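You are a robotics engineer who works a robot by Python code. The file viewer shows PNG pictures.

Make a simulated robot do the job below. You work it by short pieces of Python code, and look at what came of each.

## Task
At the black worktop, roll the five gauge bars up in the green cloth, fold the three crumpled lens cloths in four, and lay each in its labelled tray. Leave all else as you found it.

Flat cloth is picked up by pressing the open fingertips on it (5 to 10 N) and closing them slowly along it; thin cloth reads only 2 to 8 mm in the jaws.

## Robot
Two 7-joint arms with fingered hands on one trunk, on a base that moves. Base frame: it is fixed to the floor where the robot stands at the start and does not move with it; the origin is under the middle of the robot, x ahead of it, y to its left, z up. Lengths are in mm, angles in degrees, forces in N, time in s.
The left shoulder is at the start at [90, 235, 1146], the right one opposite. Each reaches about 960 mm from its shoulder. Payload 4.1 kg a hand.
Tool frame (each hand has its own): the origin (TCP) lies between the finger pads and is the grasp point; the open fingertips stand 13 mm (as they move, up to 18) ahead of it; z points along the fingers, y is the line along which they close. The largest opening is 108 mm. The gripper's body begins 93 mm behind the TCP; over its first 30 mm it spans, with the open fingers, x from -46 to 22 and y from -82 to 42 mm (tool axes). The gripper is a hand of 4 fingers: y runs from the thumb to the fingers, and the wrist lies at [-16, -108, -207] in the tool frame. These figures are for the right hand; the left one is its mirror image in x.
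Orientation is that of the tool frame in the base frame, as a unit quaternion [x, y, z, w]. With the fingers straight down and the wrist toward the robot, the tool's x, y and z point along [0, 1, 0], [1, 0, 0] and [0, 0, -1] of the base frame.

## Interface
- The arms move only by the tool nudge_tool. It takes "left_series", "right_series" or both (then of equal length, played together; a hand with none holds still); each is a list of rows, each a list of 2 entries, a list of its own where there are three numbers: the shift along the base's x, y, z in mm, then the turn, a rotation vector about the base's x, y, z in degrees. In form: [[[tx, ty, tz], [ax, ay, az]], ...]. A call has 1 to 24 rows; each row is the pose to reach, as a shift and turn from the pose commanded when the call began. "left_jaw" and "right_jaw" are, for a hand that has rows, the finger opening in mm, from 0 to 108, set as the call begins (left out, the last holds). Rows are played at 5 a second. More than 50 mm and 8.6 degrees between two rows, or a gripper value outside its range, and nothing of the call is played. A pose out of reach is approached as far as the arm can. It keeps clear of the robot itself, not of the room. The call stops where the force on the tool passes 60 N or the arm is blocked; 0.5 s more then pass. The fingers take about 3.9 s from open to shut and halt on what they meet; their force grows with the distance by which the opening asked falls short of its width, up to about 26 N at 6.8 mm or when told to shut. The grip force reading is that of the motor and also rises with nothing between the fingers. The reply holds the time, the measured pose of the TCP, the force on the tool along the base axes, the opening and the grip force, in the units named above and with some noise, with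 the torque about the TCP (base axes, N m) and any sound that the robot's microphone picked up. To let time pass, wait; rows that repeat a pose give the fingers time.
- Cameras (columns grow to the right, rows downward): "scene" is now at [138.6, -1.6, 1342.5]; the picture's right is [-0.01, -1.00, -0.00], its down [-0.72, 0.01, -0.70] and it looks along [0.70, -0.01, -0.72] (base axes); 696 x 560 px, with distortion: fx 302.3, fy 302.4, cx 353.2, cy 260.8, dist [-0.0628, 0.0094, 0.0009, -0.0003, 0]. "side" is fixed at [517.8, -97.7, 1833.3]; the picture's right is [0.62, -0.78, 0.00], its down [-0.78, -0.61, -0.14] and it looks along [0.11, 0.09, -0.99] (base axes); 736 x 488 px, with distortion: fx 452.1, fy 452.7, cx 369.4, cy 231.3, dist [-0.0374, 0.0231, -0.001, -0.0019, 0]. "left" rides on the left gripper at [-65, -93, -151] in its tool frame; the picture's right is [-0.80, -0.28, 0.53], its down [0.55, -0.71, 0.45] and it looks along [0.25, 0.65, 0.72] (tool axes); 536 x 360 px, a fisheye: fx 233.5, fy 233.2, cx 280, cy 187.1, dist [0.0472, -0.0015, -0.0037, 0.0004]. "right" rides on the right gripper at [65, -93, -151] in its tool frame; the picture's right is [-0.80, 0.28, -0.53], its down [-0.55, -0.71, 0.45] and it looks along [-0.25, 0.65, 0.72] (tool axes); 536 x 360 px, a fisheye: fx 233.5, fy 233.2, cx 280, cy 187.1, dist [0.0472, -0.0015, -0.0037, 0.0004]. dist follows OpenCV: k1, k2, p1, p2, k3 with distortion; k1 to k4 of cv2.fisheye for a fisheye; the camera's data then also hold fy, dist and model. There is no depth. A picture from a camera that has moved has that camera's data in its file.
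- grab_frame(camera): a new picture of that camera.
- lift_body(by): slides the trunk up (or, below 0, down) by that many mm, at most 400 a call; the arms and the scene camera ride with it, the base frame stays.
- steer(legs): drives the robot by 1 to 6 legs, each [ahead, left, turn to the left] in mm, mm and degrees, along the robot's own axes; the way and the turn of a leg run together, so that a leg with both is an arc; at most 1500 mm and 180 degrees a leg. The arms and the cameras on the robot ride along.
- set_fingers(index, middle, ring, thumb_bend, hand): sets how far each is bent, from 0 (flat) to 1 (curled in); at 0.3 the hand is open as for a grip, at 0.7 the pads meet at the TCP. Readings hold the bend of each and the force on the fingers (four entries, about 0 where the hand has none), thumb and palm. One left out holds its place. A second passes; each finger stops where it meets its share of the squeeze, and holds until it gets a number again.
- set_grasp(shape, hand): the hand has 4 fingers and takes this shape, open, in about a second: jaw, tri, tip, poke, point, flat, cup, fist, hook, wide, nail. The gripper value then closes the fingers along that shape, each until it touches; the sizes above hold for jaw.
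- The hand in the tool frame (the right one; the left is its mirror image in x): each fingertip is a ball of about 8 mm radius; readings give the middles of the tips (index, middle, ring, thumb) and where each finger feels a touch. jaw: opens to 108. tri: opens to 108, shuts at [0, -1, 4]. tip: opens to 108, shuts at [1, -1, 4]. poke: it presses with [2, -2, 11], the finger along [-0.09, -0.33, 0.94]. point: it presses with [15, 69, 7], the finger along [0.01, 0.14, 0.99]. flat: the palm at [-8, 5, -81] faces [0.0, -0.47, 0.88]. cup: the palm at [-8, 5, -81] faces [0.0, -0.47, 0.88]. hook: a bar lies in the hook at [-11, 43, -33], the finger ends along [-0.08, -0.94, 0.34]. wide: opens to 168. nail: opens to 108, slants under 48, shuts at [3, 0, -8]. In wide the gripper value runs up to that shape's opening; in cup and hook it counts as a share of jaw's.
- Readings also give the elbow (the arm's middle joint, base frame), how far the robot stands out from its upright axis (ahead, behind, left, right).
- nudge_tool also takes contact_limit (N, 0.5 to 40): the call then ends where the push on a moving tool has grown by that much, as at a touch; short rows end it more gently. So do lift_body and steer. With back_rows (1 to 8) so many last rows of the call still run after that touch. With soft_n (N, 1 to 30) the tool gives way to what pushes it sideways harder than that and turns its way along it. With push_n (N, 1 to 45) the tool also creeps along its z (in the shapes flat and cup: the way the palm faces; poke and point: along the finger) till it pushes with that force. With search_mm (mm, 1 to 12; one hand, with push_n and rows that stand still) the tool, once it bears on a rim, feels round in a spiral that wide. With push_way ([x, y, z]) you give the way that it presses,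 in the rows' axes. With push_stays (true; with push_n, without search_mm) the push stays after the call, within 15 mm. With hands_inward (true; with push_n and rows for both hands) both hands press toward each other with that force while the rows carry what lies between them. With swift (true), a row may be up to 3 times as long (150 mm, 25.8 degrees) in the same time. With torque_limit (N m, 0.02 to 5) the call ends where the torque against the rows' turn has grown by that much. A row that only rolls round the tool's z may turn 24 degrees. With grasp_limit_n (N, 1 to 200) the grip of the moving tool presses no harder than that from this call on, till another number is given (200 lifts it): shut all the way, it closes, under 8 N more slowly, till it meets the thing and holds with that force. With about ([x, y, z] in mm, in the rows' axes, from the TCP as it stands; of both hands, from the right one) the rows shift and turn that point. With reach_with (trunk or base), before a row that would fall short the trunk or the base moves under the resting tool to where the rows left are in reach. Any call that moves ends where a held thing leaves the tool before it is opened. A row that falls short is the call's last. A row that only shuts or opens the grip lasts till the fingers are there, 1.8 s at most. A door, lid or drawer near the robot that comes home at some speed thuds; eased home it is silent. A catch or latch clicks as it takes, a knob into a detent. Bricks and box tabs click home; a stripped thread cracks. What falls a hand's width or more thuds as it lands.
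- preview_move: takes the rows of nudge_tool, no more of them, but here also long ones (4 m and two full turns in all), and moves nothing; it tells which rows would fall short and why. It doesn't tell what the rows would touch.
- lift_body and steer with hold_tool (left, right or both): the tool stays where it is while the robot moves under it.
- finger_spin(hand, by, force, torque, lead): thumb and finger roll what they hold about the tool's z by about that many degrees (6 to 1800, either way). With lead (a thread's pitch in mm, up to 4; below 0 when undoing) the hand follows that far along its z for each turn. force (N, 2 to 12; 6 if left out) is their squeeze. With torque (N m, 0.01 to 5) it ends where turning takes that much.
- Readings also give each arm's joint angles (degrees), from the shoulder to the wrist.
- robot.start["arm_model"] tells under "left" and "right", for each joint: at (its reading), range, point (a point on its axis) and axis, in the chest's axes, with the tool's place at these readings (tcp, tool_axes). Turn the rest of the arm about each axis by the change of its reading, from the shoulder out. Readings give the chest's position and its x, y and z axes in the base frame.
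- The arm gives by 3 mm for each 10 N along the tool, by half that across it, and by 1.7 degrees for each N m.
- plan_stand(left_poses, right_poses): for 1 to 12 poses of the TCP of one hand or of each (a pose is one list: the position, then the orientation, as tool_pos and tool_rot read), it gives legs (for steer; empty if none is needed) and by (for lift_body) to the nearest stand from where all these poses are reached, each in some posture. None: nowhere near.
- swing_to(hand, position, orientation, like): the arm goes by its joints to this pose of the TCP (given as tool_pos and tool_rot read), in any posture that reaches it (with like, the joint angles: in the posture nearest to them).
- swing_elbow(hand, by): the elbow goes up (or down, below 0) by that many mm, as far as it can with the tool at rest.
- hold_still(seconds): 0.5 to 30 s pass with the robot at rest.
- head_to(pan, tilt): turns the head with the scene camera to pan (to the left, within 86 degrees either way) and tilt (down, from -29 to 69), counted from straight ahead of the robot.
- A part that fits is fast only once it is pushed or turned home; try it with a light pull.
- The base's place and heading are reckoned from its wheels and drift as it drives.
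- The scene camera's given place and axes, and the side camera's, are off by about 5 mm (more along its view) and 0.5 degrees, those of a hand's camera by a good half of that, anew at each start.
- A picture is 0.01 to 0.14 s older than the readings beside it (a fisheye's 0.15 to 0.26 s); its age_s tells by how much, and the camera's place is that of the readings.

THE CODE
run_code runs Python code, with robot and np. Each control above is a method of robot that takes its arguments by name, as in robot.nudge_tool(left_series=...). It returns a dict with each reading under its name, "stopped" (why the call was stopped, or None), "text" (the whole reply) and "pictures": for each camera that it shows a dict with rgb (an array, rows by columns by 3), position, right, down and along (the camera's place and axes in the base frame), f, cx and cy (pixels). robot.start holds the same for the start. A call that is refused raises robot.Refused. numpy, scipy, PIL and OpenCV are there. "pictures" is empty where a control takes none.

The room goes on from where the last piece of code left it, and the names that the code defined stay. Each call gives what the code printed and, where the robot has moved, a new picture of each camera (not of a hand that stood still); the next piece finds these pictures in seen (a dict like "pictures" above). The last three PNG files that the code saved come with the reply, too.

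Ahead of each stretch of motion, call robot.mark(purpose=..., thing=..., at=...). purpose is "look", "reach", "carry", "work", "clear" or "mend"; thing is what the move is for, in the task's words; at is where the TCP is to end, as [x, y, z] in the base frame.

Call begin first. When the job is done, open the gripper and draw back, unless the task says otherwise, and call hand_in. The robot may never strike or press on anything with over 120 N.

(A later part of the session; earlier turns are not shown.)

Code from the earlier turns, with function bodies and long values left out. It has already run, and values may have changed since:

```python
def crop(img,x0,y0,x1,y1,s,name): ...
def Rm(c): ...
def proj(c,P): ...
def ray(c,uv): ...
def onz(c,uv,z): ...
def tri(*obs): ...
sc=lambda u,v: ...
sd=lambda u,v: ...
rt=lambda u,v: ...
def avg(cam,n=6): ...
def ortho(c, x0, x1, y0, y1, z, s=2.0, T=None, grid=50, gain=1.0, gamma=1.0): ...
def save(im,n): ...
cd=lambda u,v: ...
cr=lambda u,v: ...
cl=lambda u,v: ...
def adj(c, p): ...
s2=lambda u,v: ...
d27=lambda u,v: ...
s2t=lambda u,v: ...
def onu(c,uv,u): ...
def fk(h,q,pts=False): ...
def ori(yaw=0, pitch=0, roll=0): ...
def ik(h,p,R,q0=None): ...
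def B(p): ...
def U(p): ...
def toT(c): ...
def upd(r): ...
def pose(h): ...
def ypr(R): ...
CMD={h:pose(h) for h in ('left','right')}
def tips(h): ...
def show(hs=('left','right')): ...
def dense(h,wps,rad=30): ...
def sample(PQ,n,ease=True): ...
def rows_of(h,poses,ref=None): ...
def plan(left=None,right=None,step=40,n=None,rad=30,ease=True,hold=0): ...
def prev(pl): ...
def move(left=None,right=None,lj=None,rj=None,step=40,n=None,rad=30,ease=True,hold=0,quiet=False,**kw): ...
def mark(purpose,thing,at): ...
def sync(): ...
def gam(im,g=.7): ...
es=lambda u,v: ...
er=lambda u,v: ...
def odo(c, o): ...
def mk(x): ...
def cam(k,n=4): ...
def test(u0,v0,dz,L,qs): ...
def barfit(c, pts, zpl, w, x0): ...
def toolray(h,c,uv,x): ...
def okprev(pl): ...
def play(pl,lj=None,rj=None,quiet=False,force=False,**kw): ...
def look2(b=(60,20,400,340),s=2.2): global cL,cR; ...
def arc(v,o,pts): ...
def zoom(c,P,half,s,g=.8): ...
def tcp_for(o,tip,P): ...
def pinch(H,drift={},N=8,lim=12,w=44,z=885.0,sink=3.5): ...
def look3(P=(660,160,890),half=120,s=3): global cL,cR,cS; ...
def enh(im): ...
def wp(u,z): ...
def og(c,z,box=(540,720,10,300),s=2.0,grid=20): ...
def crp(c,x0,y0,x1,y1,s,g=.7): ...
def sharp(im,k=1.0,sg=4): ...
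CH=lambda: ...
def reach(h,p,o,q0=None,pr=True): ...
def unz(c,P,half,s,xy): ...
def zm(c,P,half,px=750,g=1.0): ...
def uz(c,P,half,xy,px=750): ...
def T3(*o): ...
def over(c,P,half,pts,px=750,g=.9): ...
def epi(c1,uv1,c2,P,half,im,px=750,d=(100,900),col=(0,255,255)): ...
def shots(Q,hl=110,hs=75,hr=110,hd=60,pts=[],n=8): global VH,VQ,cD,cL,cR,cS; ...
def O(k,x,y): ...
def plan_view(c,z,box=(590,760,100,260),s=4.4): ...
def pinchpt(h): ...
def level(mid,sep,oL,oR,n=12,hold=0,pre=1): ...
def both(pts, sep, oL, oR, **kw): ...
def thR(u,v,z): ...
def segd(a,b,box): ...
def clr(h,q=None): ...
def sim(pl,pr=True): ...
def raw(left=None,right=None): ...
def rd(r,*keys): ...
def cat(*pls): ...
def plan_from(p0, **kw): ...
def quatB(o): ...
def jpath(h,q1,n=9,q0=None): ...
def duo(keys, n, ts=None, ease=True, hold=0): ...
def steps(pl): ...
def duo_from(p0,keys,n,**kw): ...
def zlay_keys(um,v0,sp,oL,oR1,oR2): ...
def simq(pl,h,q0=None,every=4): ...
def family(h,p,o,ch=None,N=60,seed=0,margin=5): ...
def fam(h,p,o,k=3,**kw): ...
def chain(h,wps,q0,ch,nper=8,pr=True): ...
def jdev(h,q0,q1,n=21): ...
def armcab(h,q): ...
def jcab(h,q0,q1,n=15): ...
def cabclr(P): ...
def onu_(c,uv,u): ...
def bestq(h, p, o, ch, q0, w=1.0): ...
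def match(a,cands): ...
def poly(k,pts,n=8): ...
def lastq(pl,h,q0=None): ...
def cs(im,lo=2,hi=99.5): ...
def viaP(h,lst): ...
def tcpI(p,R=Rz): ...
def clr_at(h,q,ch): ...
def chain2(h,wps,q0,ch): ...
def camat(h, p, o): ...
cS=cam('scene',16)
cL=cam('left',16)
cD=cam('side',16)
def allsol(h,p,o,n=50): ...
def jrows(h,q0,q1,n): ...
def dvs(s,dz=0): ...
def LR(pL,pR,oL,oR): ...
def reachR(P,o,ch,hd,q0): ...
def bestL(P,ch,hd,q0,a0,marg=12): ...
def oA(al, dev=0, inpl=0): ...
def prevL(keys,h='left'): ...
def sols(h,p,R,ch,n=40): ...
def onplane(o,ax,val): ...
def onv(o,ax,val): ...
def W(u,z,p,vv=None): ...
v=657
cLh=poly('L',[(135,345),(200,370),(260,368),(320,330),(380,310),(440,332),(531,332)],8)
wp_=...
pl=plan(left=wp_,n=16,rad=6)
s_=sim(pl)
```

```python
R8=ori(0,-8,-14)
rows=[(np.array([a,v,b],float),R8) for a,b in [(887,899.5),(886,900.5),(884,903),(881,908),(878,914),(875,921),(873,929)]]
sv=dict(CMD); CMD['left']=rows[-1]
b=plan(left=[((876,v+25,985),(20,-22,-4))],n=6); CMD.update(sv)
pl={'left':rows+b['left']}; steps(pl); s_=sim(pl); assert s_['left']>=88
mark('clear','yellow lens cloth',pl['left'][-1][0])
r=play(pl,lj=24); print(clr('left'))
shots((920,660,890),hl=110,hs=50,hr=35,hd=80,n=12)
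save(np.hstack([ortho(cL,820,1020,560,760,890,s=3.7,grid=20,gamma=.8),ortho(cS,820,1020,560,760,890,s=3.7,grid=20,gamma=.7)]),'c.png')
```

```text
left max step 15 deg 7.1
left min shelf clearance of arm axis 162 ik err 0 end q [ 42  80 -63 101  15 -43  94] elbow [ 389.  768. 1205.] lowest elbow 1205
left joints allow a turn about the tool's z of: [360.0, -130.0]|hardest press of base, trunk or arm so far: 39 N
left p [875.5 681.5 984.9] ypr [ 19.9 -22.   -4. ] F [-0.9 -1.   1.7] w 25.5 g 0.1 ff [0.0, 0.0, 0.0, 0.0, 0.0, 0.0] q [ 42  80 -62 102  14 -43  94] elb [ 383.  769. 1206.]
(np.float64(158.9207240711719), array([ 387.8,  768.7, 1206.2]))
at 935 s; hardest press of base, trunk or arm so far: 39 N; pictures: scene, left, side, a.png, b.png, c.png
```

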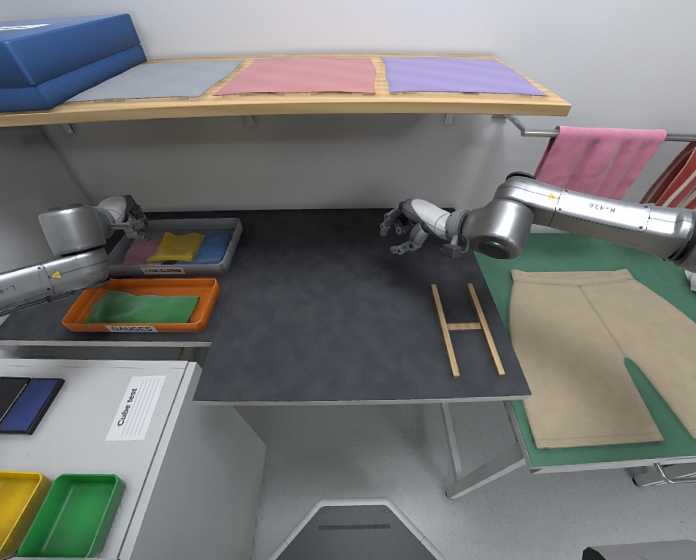

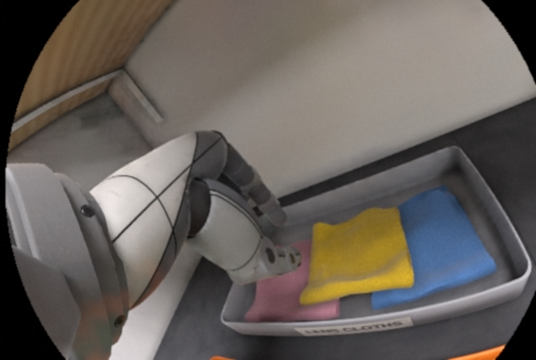

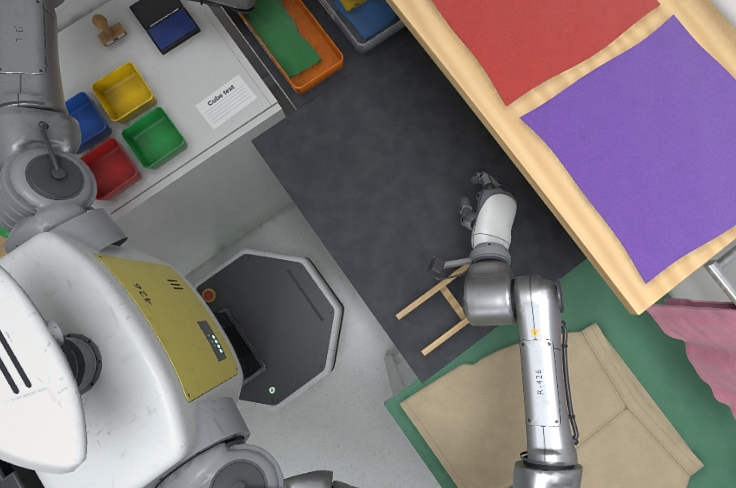

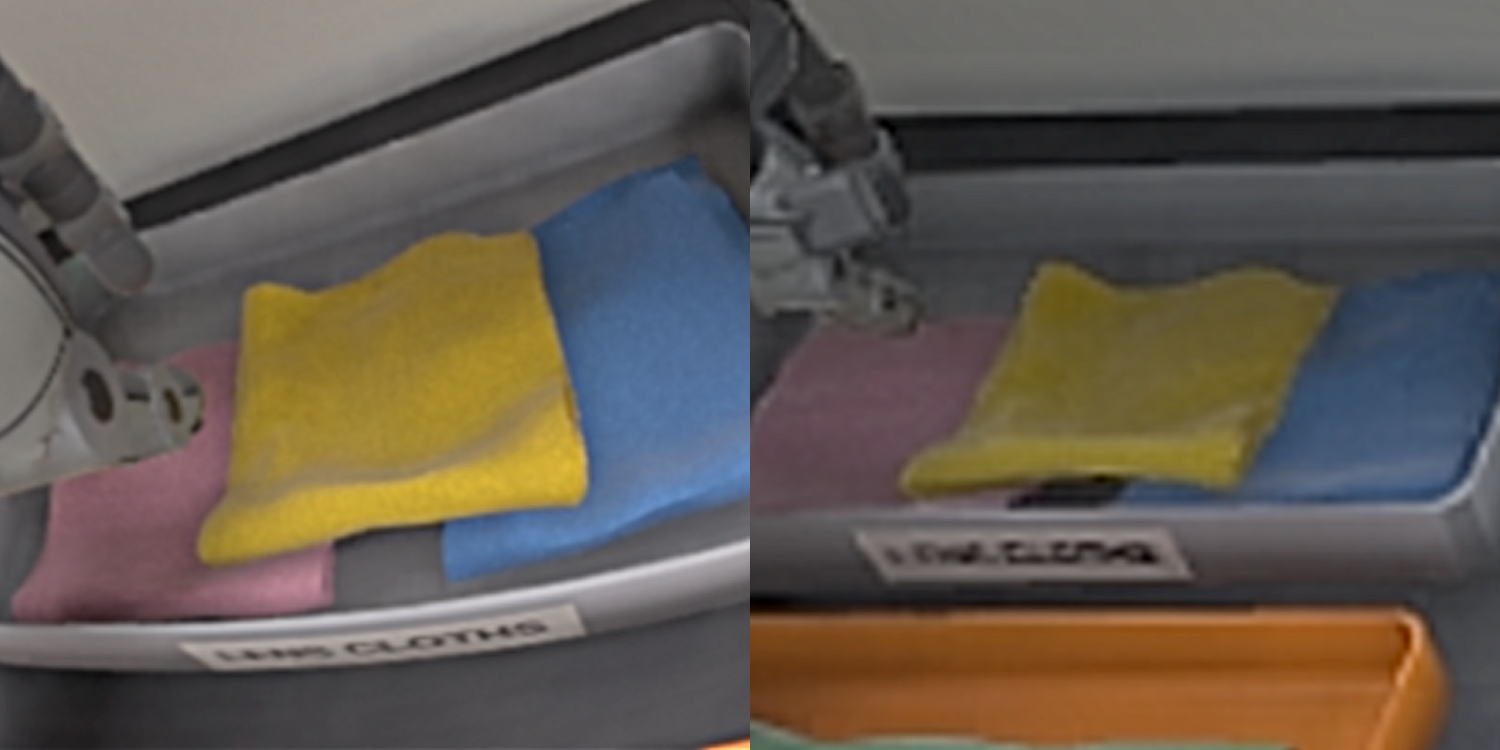

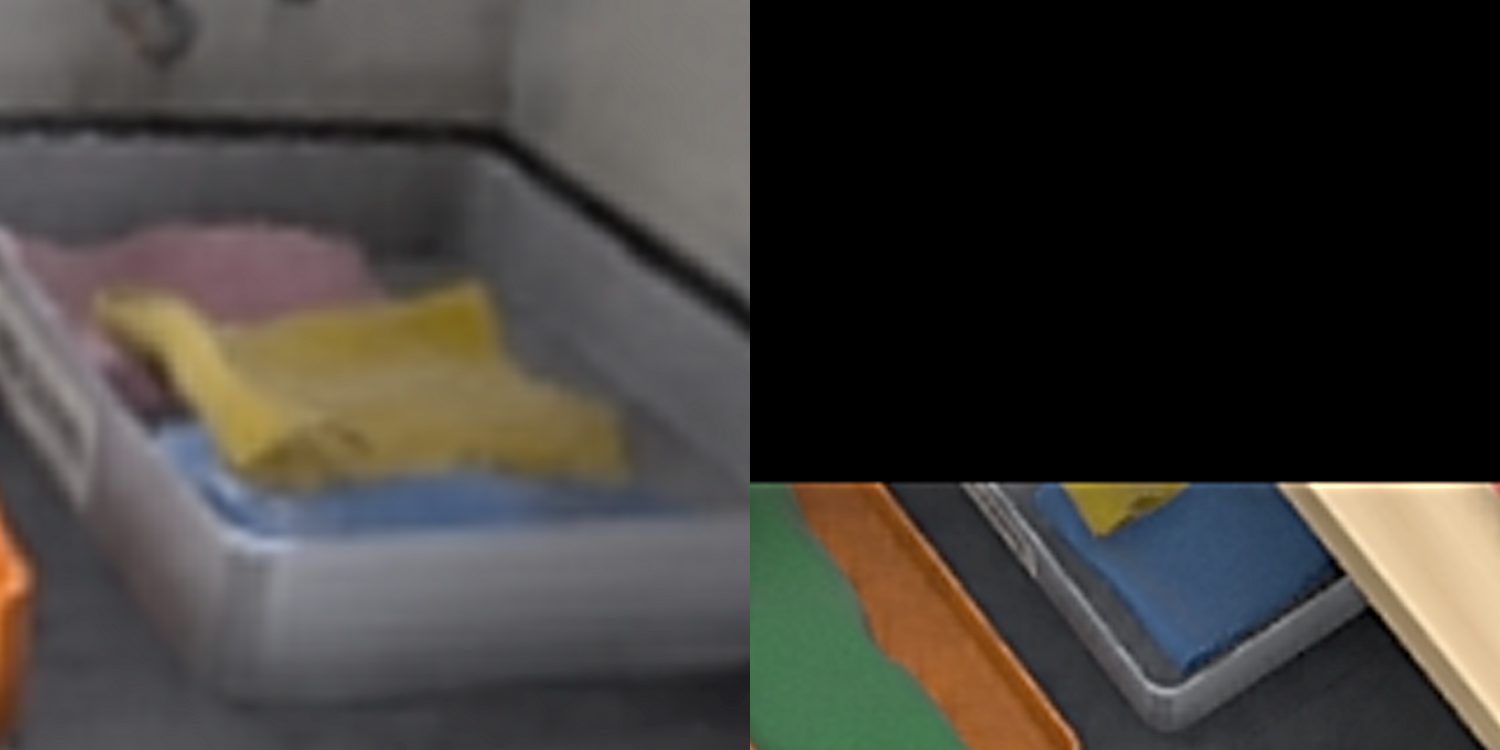

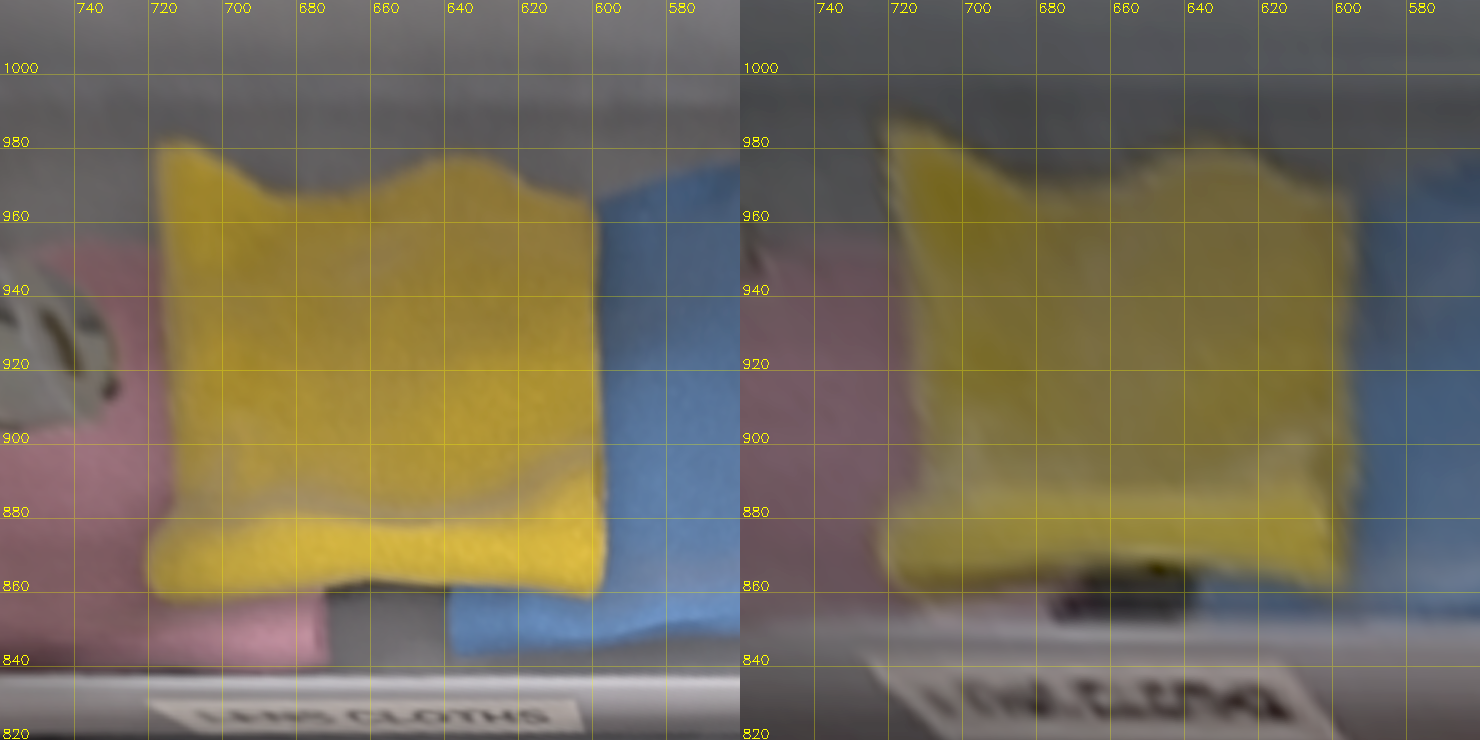

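```python
print('far left'); T3(O('L',255,285),O('S',1050,265),O('R',480,285))
print('far right'); T3(O('L',530,232),O('S',1340,290))
print('far hump'); T3(O('L',455,233),O('S',1250,265))
print('nose left'); T3(O('L',200,545),O('S',903,478),O('R',97,305))
print('nose right'); T3(O('L',583,500),O('S',1238,487),O('D',1102,533))
cs_=poly('S',[(915,457),(970,440),(1050,436),(1150,434),(1235,428)],8)
for xy in [(240,498),(300,482),(380,472),(450,465),(520,440),(560,405)]: print(xy,match(O('L',*xy),cs_))
cs2=poly('S',[(915,497),(970,487),(1050,477),(1120,474),(1235,488)],8)
for xy in [(240,562),(300,548),(380,528),(450,517),(520,510)]: print('low',xy,match(O('L',*xy),cs2))
print([onv(O('R',*xy),1,660) for xy in [(160,292),(190,310),(215,345)]],[onv(O('R',*xy),1,600) for xy in [(250,470),(300,425),(350,425),(400,460)]])
```

```text
far left
[969.6 705.8 900.9] [0.4 1.2 0.9]
far right
[974.5 600.1 881.4] [1.2 1.2]
far hump
[963.9 623.9 903. ] [1.5 1.5]
nose left
[860.  715.1 895. ] [2.  2.  3.9]
nose right
[862.3 598.3 887. ] [1.6 1.6 0.4]
(240, 498) (array([876.6, 701.8, 897.5]), np.float64(0.4), 6)
(300, 482) (array([876.9, 680.1, 900.2]), np.float64(0.2), 12)
(380, 472) (array([872.3, 652.2, 905.2]), np.float64(0.1), 18)
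(450, 465) (array([867.4, 630.2, 909.9]), np.float64(0.0), 22)
(520, 440) (array([874.5, 611.6, 903.7]), np.float64(0.5), 28)
(560, 405) (array([879.6, 600.5, 903.3]), np.float64(2.5), 31)
low (240, 562) (array([854.7, 700. , 895.2]), np.float64(0.2), 3)
low (300, 548) (array([855.4, 678.7, 898.5]), np.float64(0.0), 10)
low (380, 528) (array([857.1, 653.7, 900.3]), np.float64(0.2), 17)
low (450, 517) (array([855.3, 632.9, 902.9]), np.float64(0.3), 23)
low (520, 510) (array([853.9, 614.3, 901.7]), np.float64(0.4), 27)
[array([856.8, 660. , 914. ]), array([865.4, 660. , 909.1]), array([873.3, 660. , 899.5])] [array([864.4, 600. , 888.8]), array([876.2, 600. , 899.6]), array([889.4, 600. , 899.1]), array([904.1, 600. , 889.4])]
at 935 s; hardest press of base, trunk or arm so far: 39 N; pictures: none, as the robot has not moved
```

```python
oP=(10,-14,-4); RP=ori(*oP)
a=plan(left=[((874,648,930),oP),((874,640,915),oP)],n=7,rad=10)
def R_rows(L): return [(np.array(p,float),RP) for p in L]
pat1=R_rows([(874,640,907),(874,640,901),(874,640,898),(874,640,898),(875,640,905),(880,639,917),(900,636,925),(930,631,926),(954,628,920),(961,627,910),(961,627,902),(961,627,898),(961,627,898),(961,628,906),(961,636,918),(962,662,924),(963,690,920),(964,700,910),(964,701,902),(964,701,898),(964,701,898),(963,701,908)])
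sv=dict(CMD); CMD['left']=pat1[-1]
c=plan(left=[((955,700,935),oP),((880,685,985),(20,-22,-4))],n=7,rad=20); CMD.update(sv)
pl={'left':a['left']+pat1}; steps(pl); s_=sim({'left':pl['left']+c['left']}); assert s_['left']>=88
mark('work','yellow lens cloth',(964,701,898))
r=play({'left':a['left']+pat1[:6]},lj=0,quiet=True); print(r['stopped'])
r=play({'left':pat1[6:]},quiet=True); print(r['stopped'])
mark('clear','yellow lens cloth',c['left'][-1][0])
r=play(c,lj=30)
shots((920,660,890),hl=110,hs=50,hr=35,hd=80,n=12)
save(np.hstack([ortho(cL,820,1020,560,760,888,s=3.7,grid=20,gamma=.8),ortho(cS,820,1020,560,760,888,s=3.7,grid=20,gamma=.7)]),'c.png')
```

```text
left max step 30 deg 3.1
left min shelf clearance of arm axis 158 ik err 0 end q [ 42  80 -62 100  15 -42  93] elbow [ 390.  767. 1203.] lowest elbow 1158
None
None
left joints allow a turn about the tool's z of: [360.0, -130.0]|hardest press of base, trunk or arm so far: 39 N
left p [879.6 684.3 984.9] ypr [ 19.9 -21.8  -4. ] F [-1.1  1.2  1.9] w 29.8 g 0.0 ff [0.1, 0.1, 0.0, 0.1, 0.1, 0.1] q [ 43  80 -63 100  15 -42  93] elb [ 387.  768. 1206.]
at 944 s; hardest press of base, trunk or arm so far: 39 N; pictures: scene, left, side, a.png, b.png, c.png
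```

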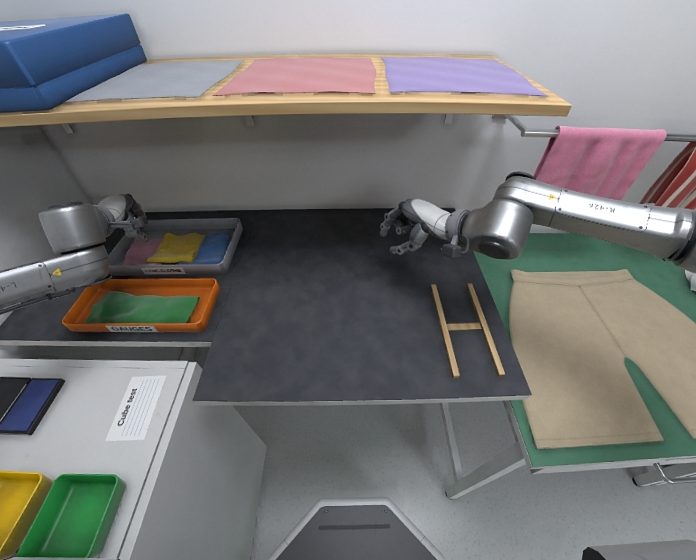

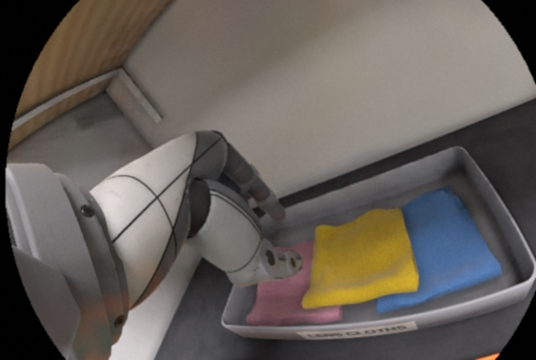

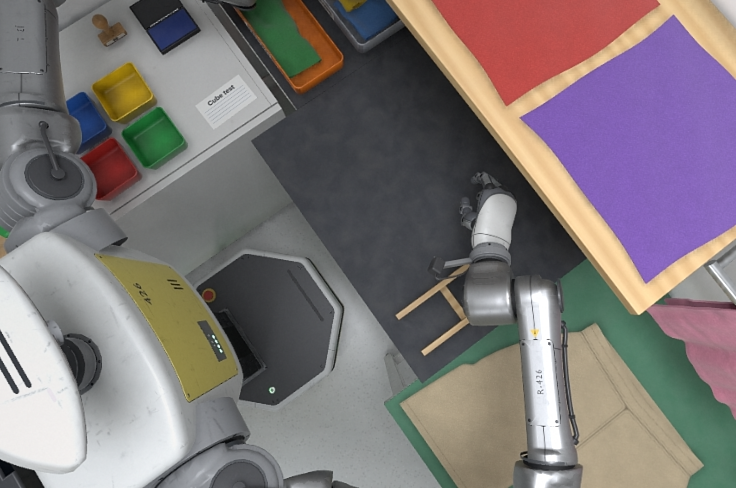

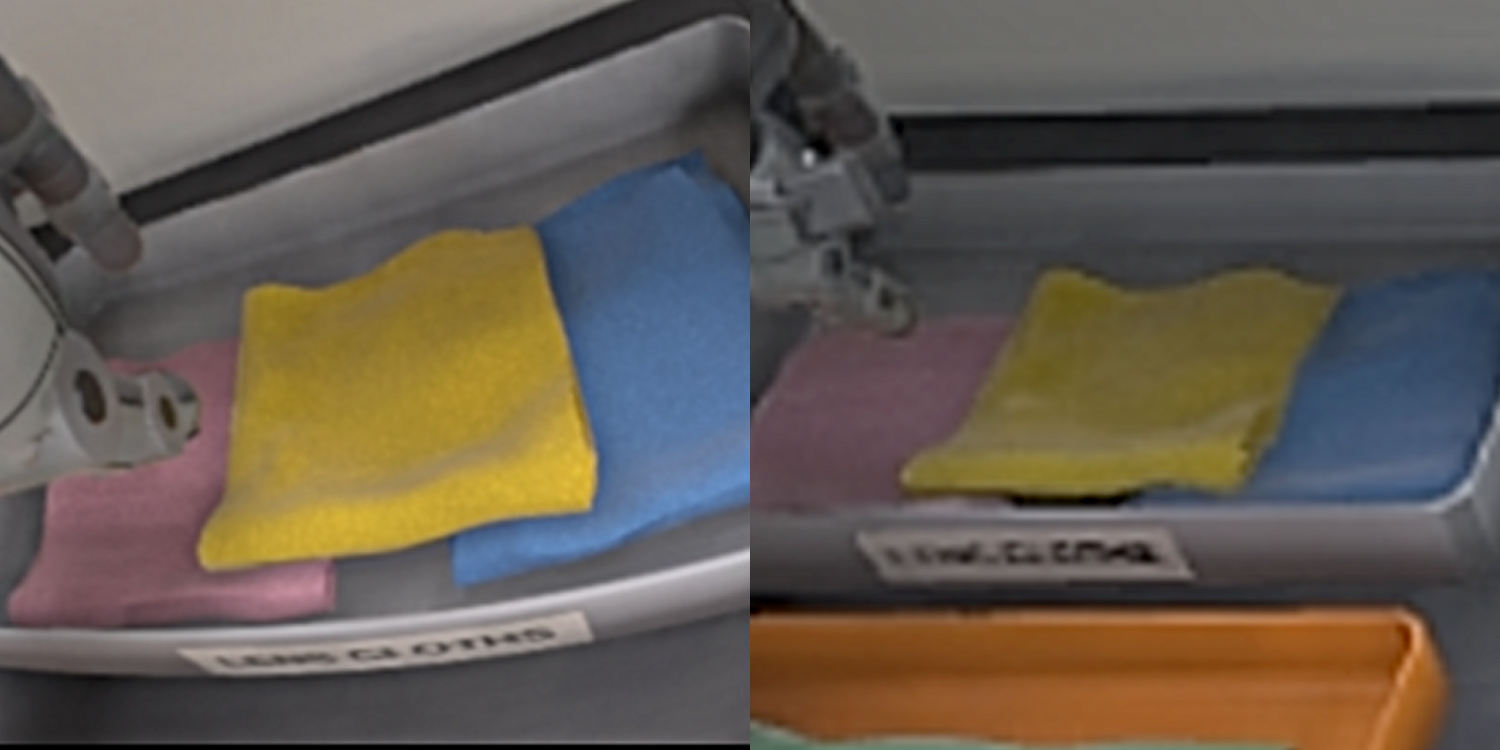

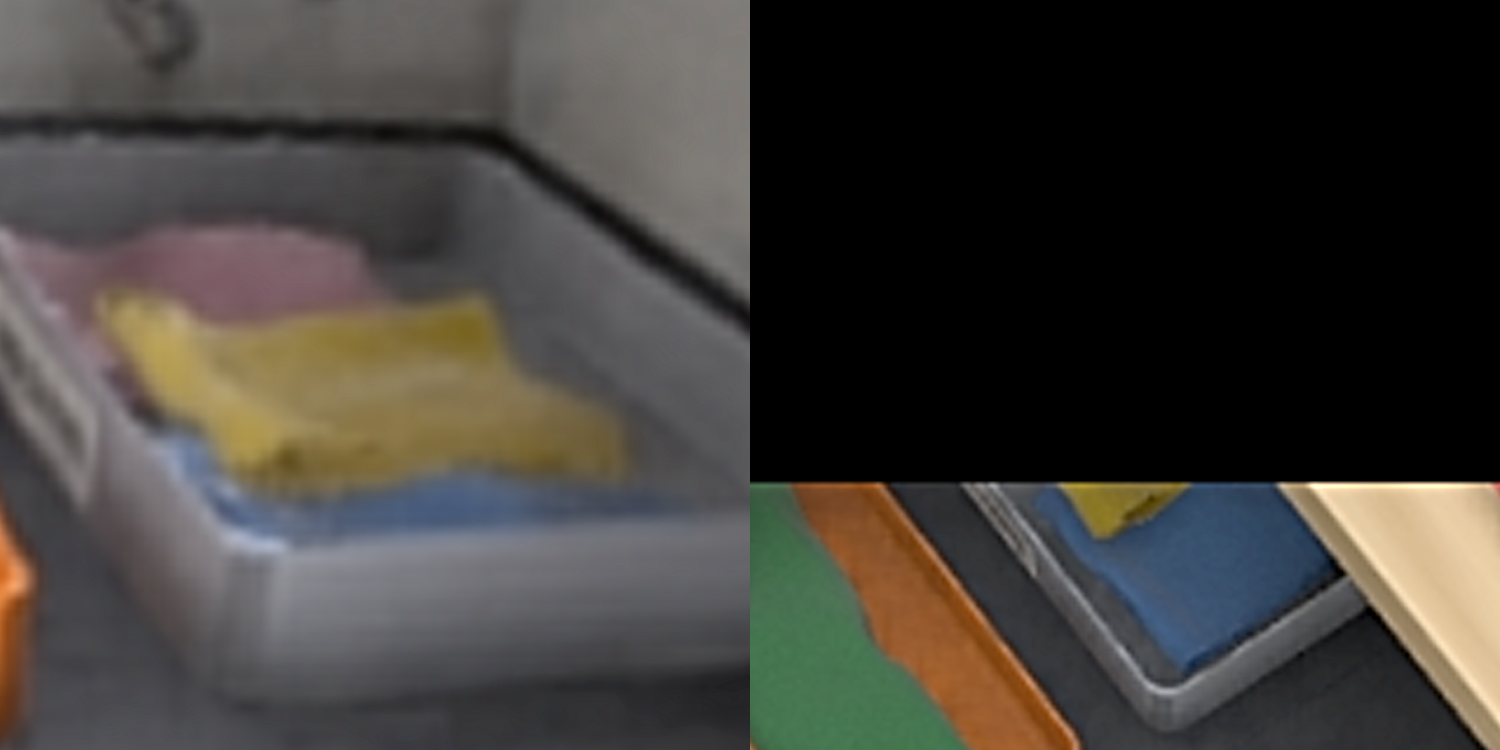

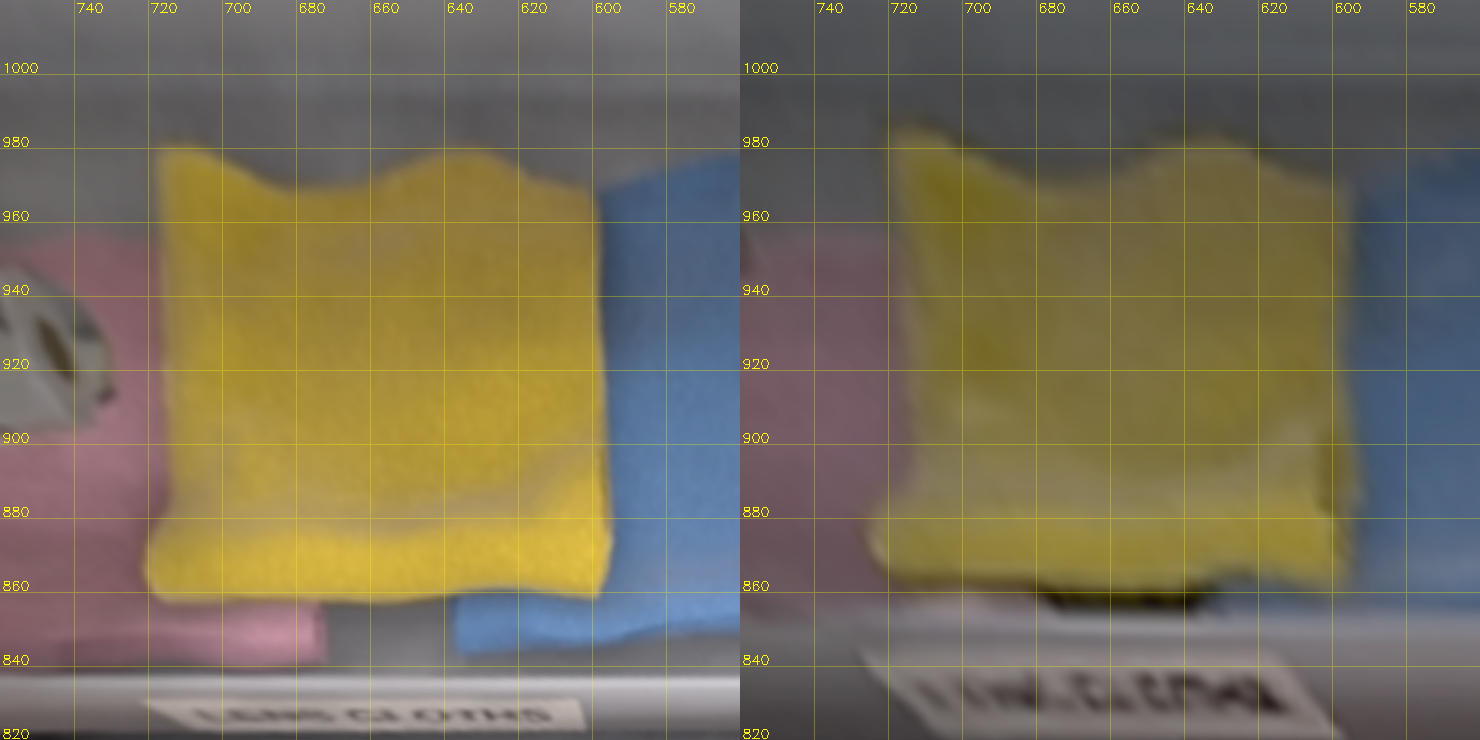

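```python
pl=plan(left=[((760,670,1015),(18,-22,-4)),((650,655,1040),(15,-18,-4))],right=[((620,70,1030),(26,-25,20))],n=12)
steps(pl); s_=sim(pl); print(lastq(pl,'left')); assert min(s_.values())>=88
mark('clear','lens cloths and gauge roll in their trays',pl['left'][-1][0])
r=play(pl,lj=60,rj=60)
shots((790,660,890),hl=150,hs=110,hr=60,hd=110,n=12)
save(np.hstack([ortho(cL,630,1030,480,840,886,s=2,grid=20,gamma=.8),ortho(cS,630,1030,480,840,886,s=2,grid=20,gamma=.7)]),'c.png')
```

```text
left max step 24 deg 1.0
right max step 18 deg 0.2
left min shelf clearance of arm axis 162 ik err 0 end q [ 25 118 -66 135  -7 -34 125] elbow [ 232.  765. 1392.] lowest elbow 1207
right min shelf clearance of arm axis 176 ik err 0 end q [  43   76  -46  141 -142   39 -110] elbow [ 411. -406. 1195.] lowest elbow 1192
(array([ 25., 118., -66., 135.,  -7., -34., 125.]), 226, 0, array([ 232.,  765., 1392.]))
left joints allow a turn about the tool's z of: [20.0, -90.0]|right joints allow a turn about the tool's z of: [10.0, -20.0]|hardest press of base, trunk or arm so far: 39 N
left p [ 650.   654.1 1039.6] ypr [ 14.9 -18.1  -3.9] F [-1.7  3.8  1.2] w 62.7 g 0.0 ff [0.1, 0.1, 0.0, 0.1, 0.0, 0.1] q [ 23 119 -63 135  -8 -34 126] elb [ 230.  763. 1394.]
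right p [ 619.9   69.9 1029.8] ypr [ 25.9 -25.   19.8] F [ 1.1  0.4 -1.2] w 62.0 g 0.0 ff [0.0, 0.0, 0.0, 0.1, 0.0, 0.0] q [  41   76  -43  142 -141   40 -111] elb [ 408. -407. 1188.]
at 946 s; hardest press of base, trunk or arm so far: 39 N; pictures: scene, right, left, side, a.png, b.png, c.png
```

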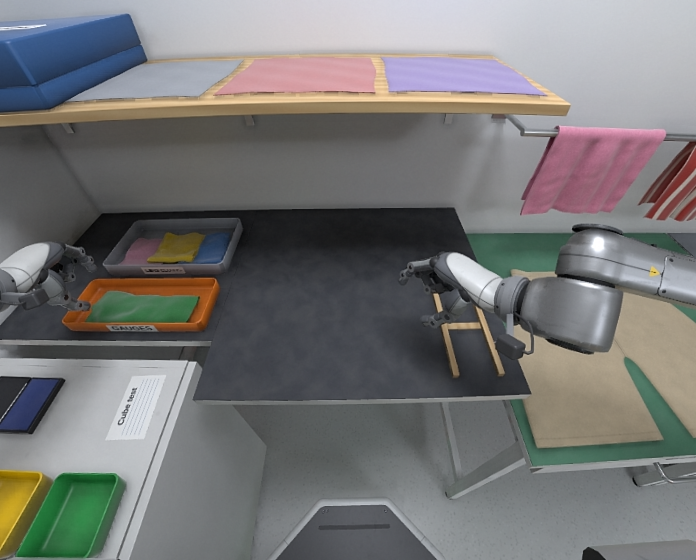

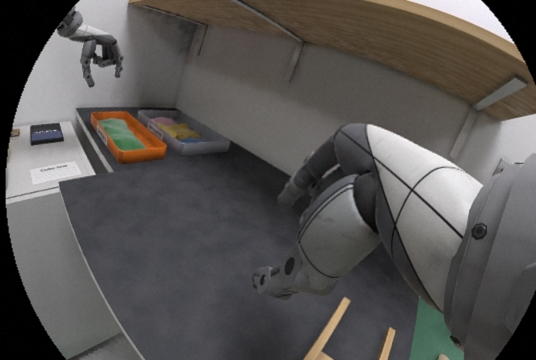

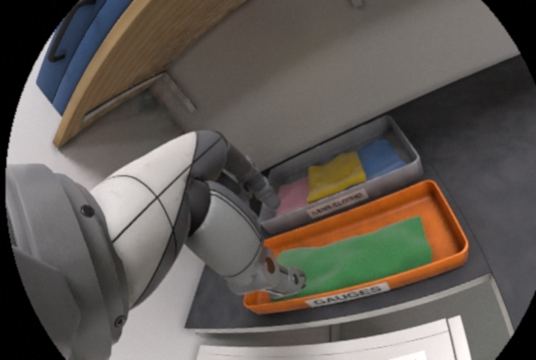

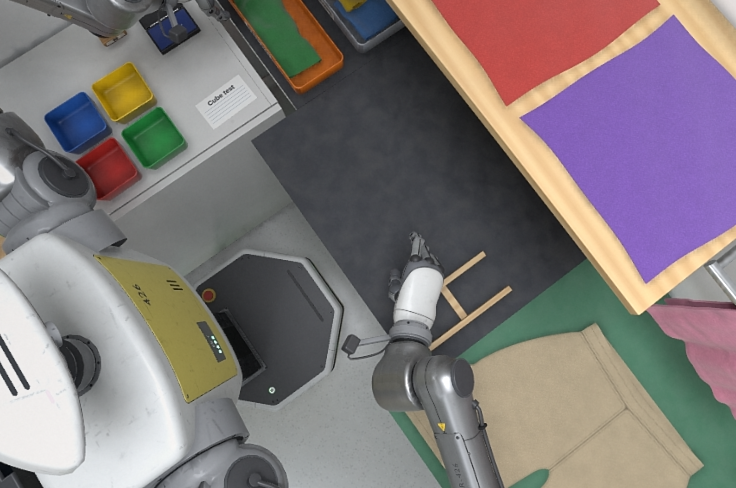

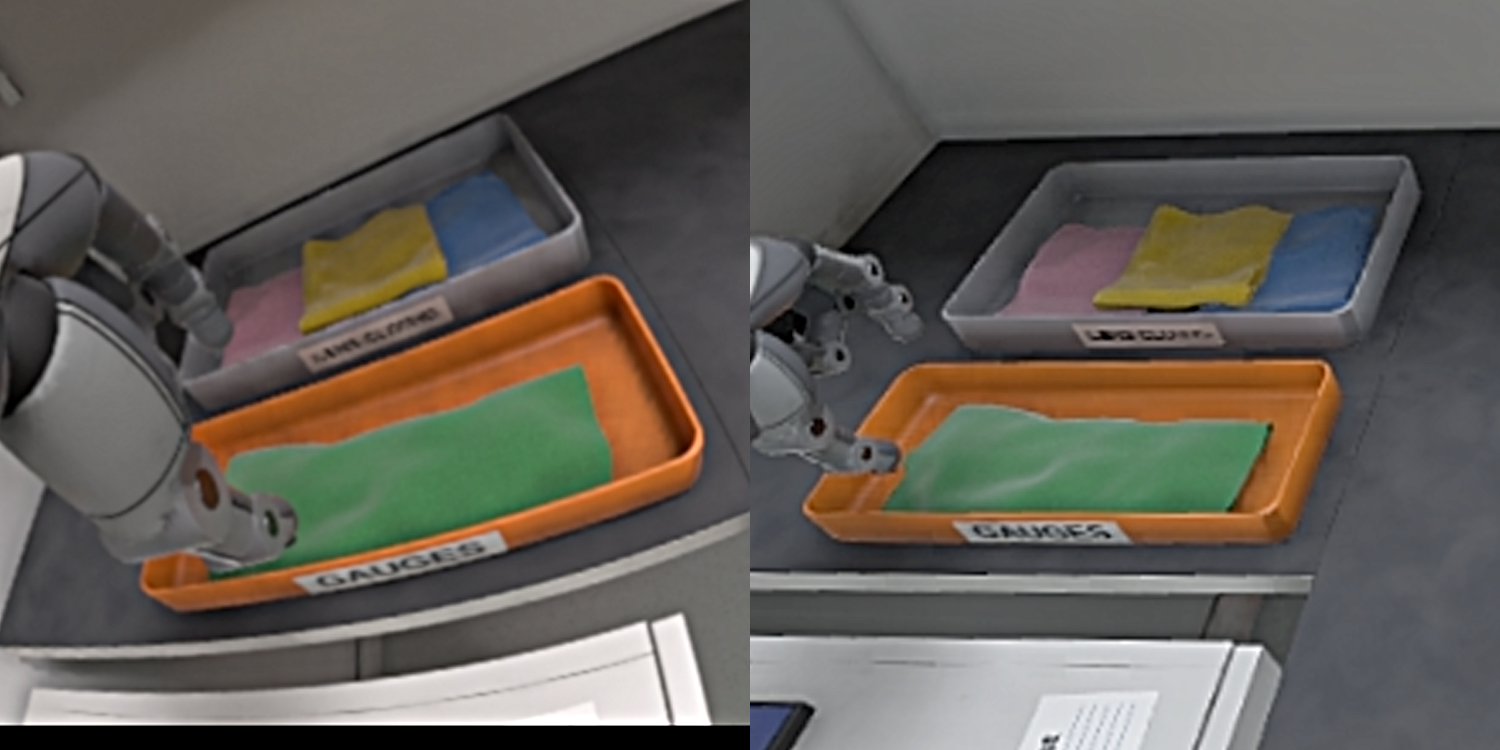

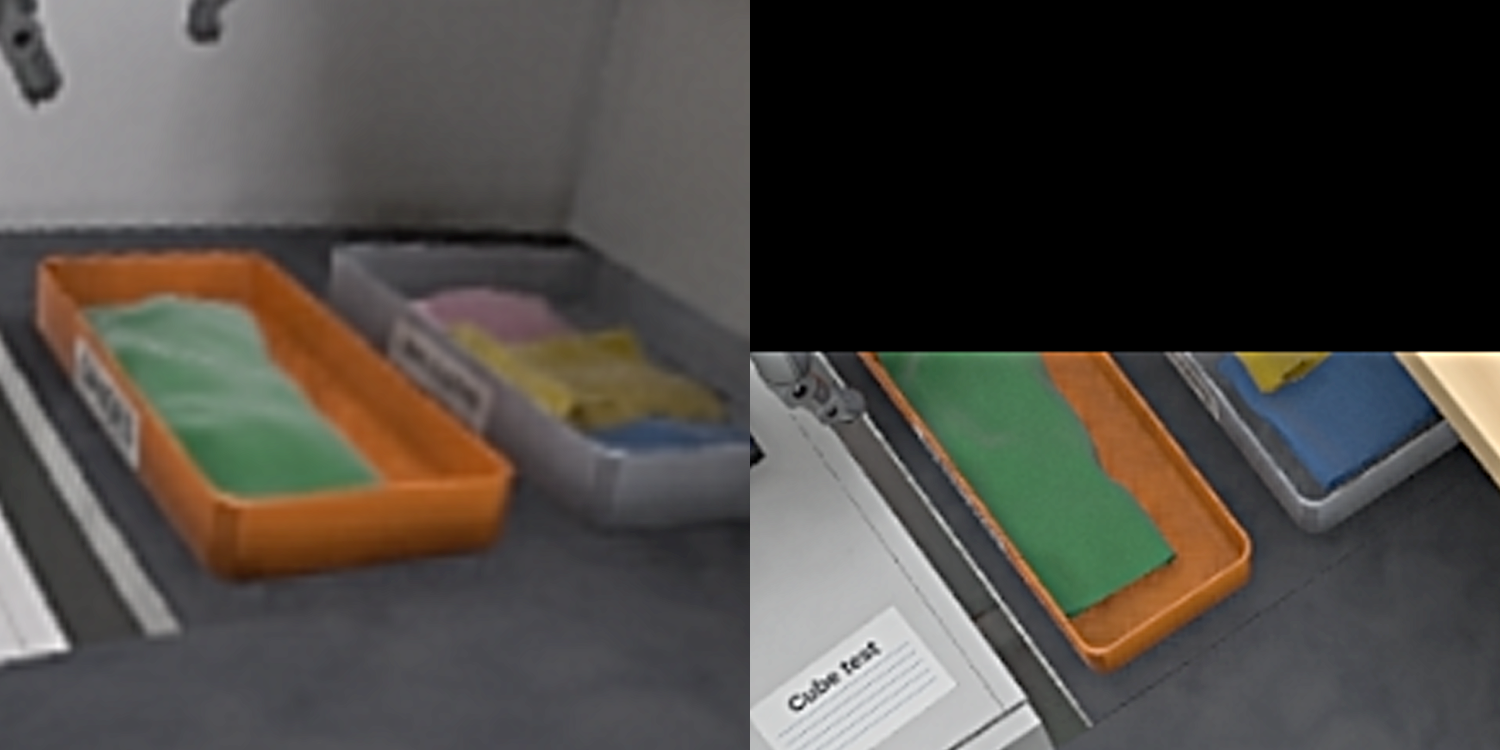

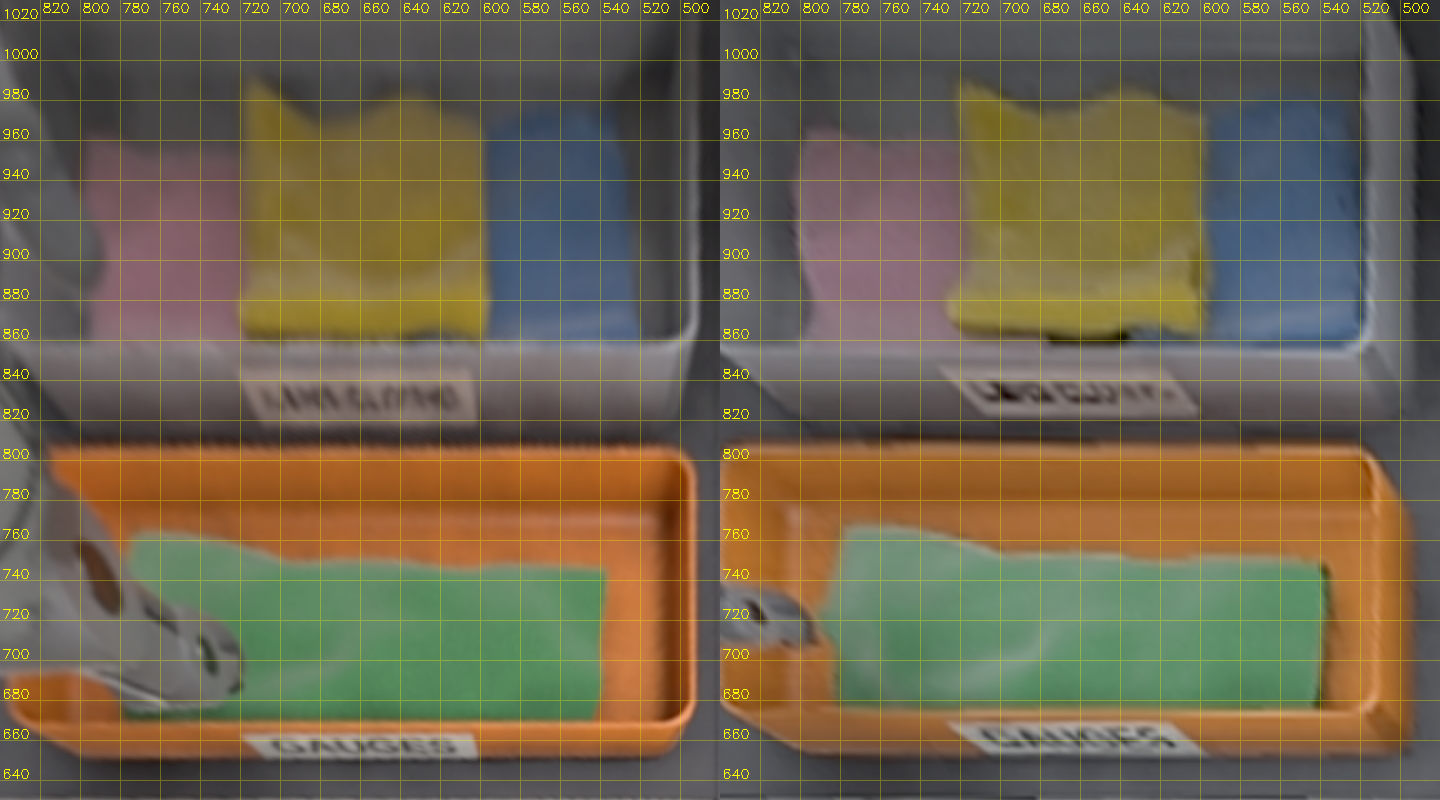

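Request:
hand_in()

```text
Handed in.
```

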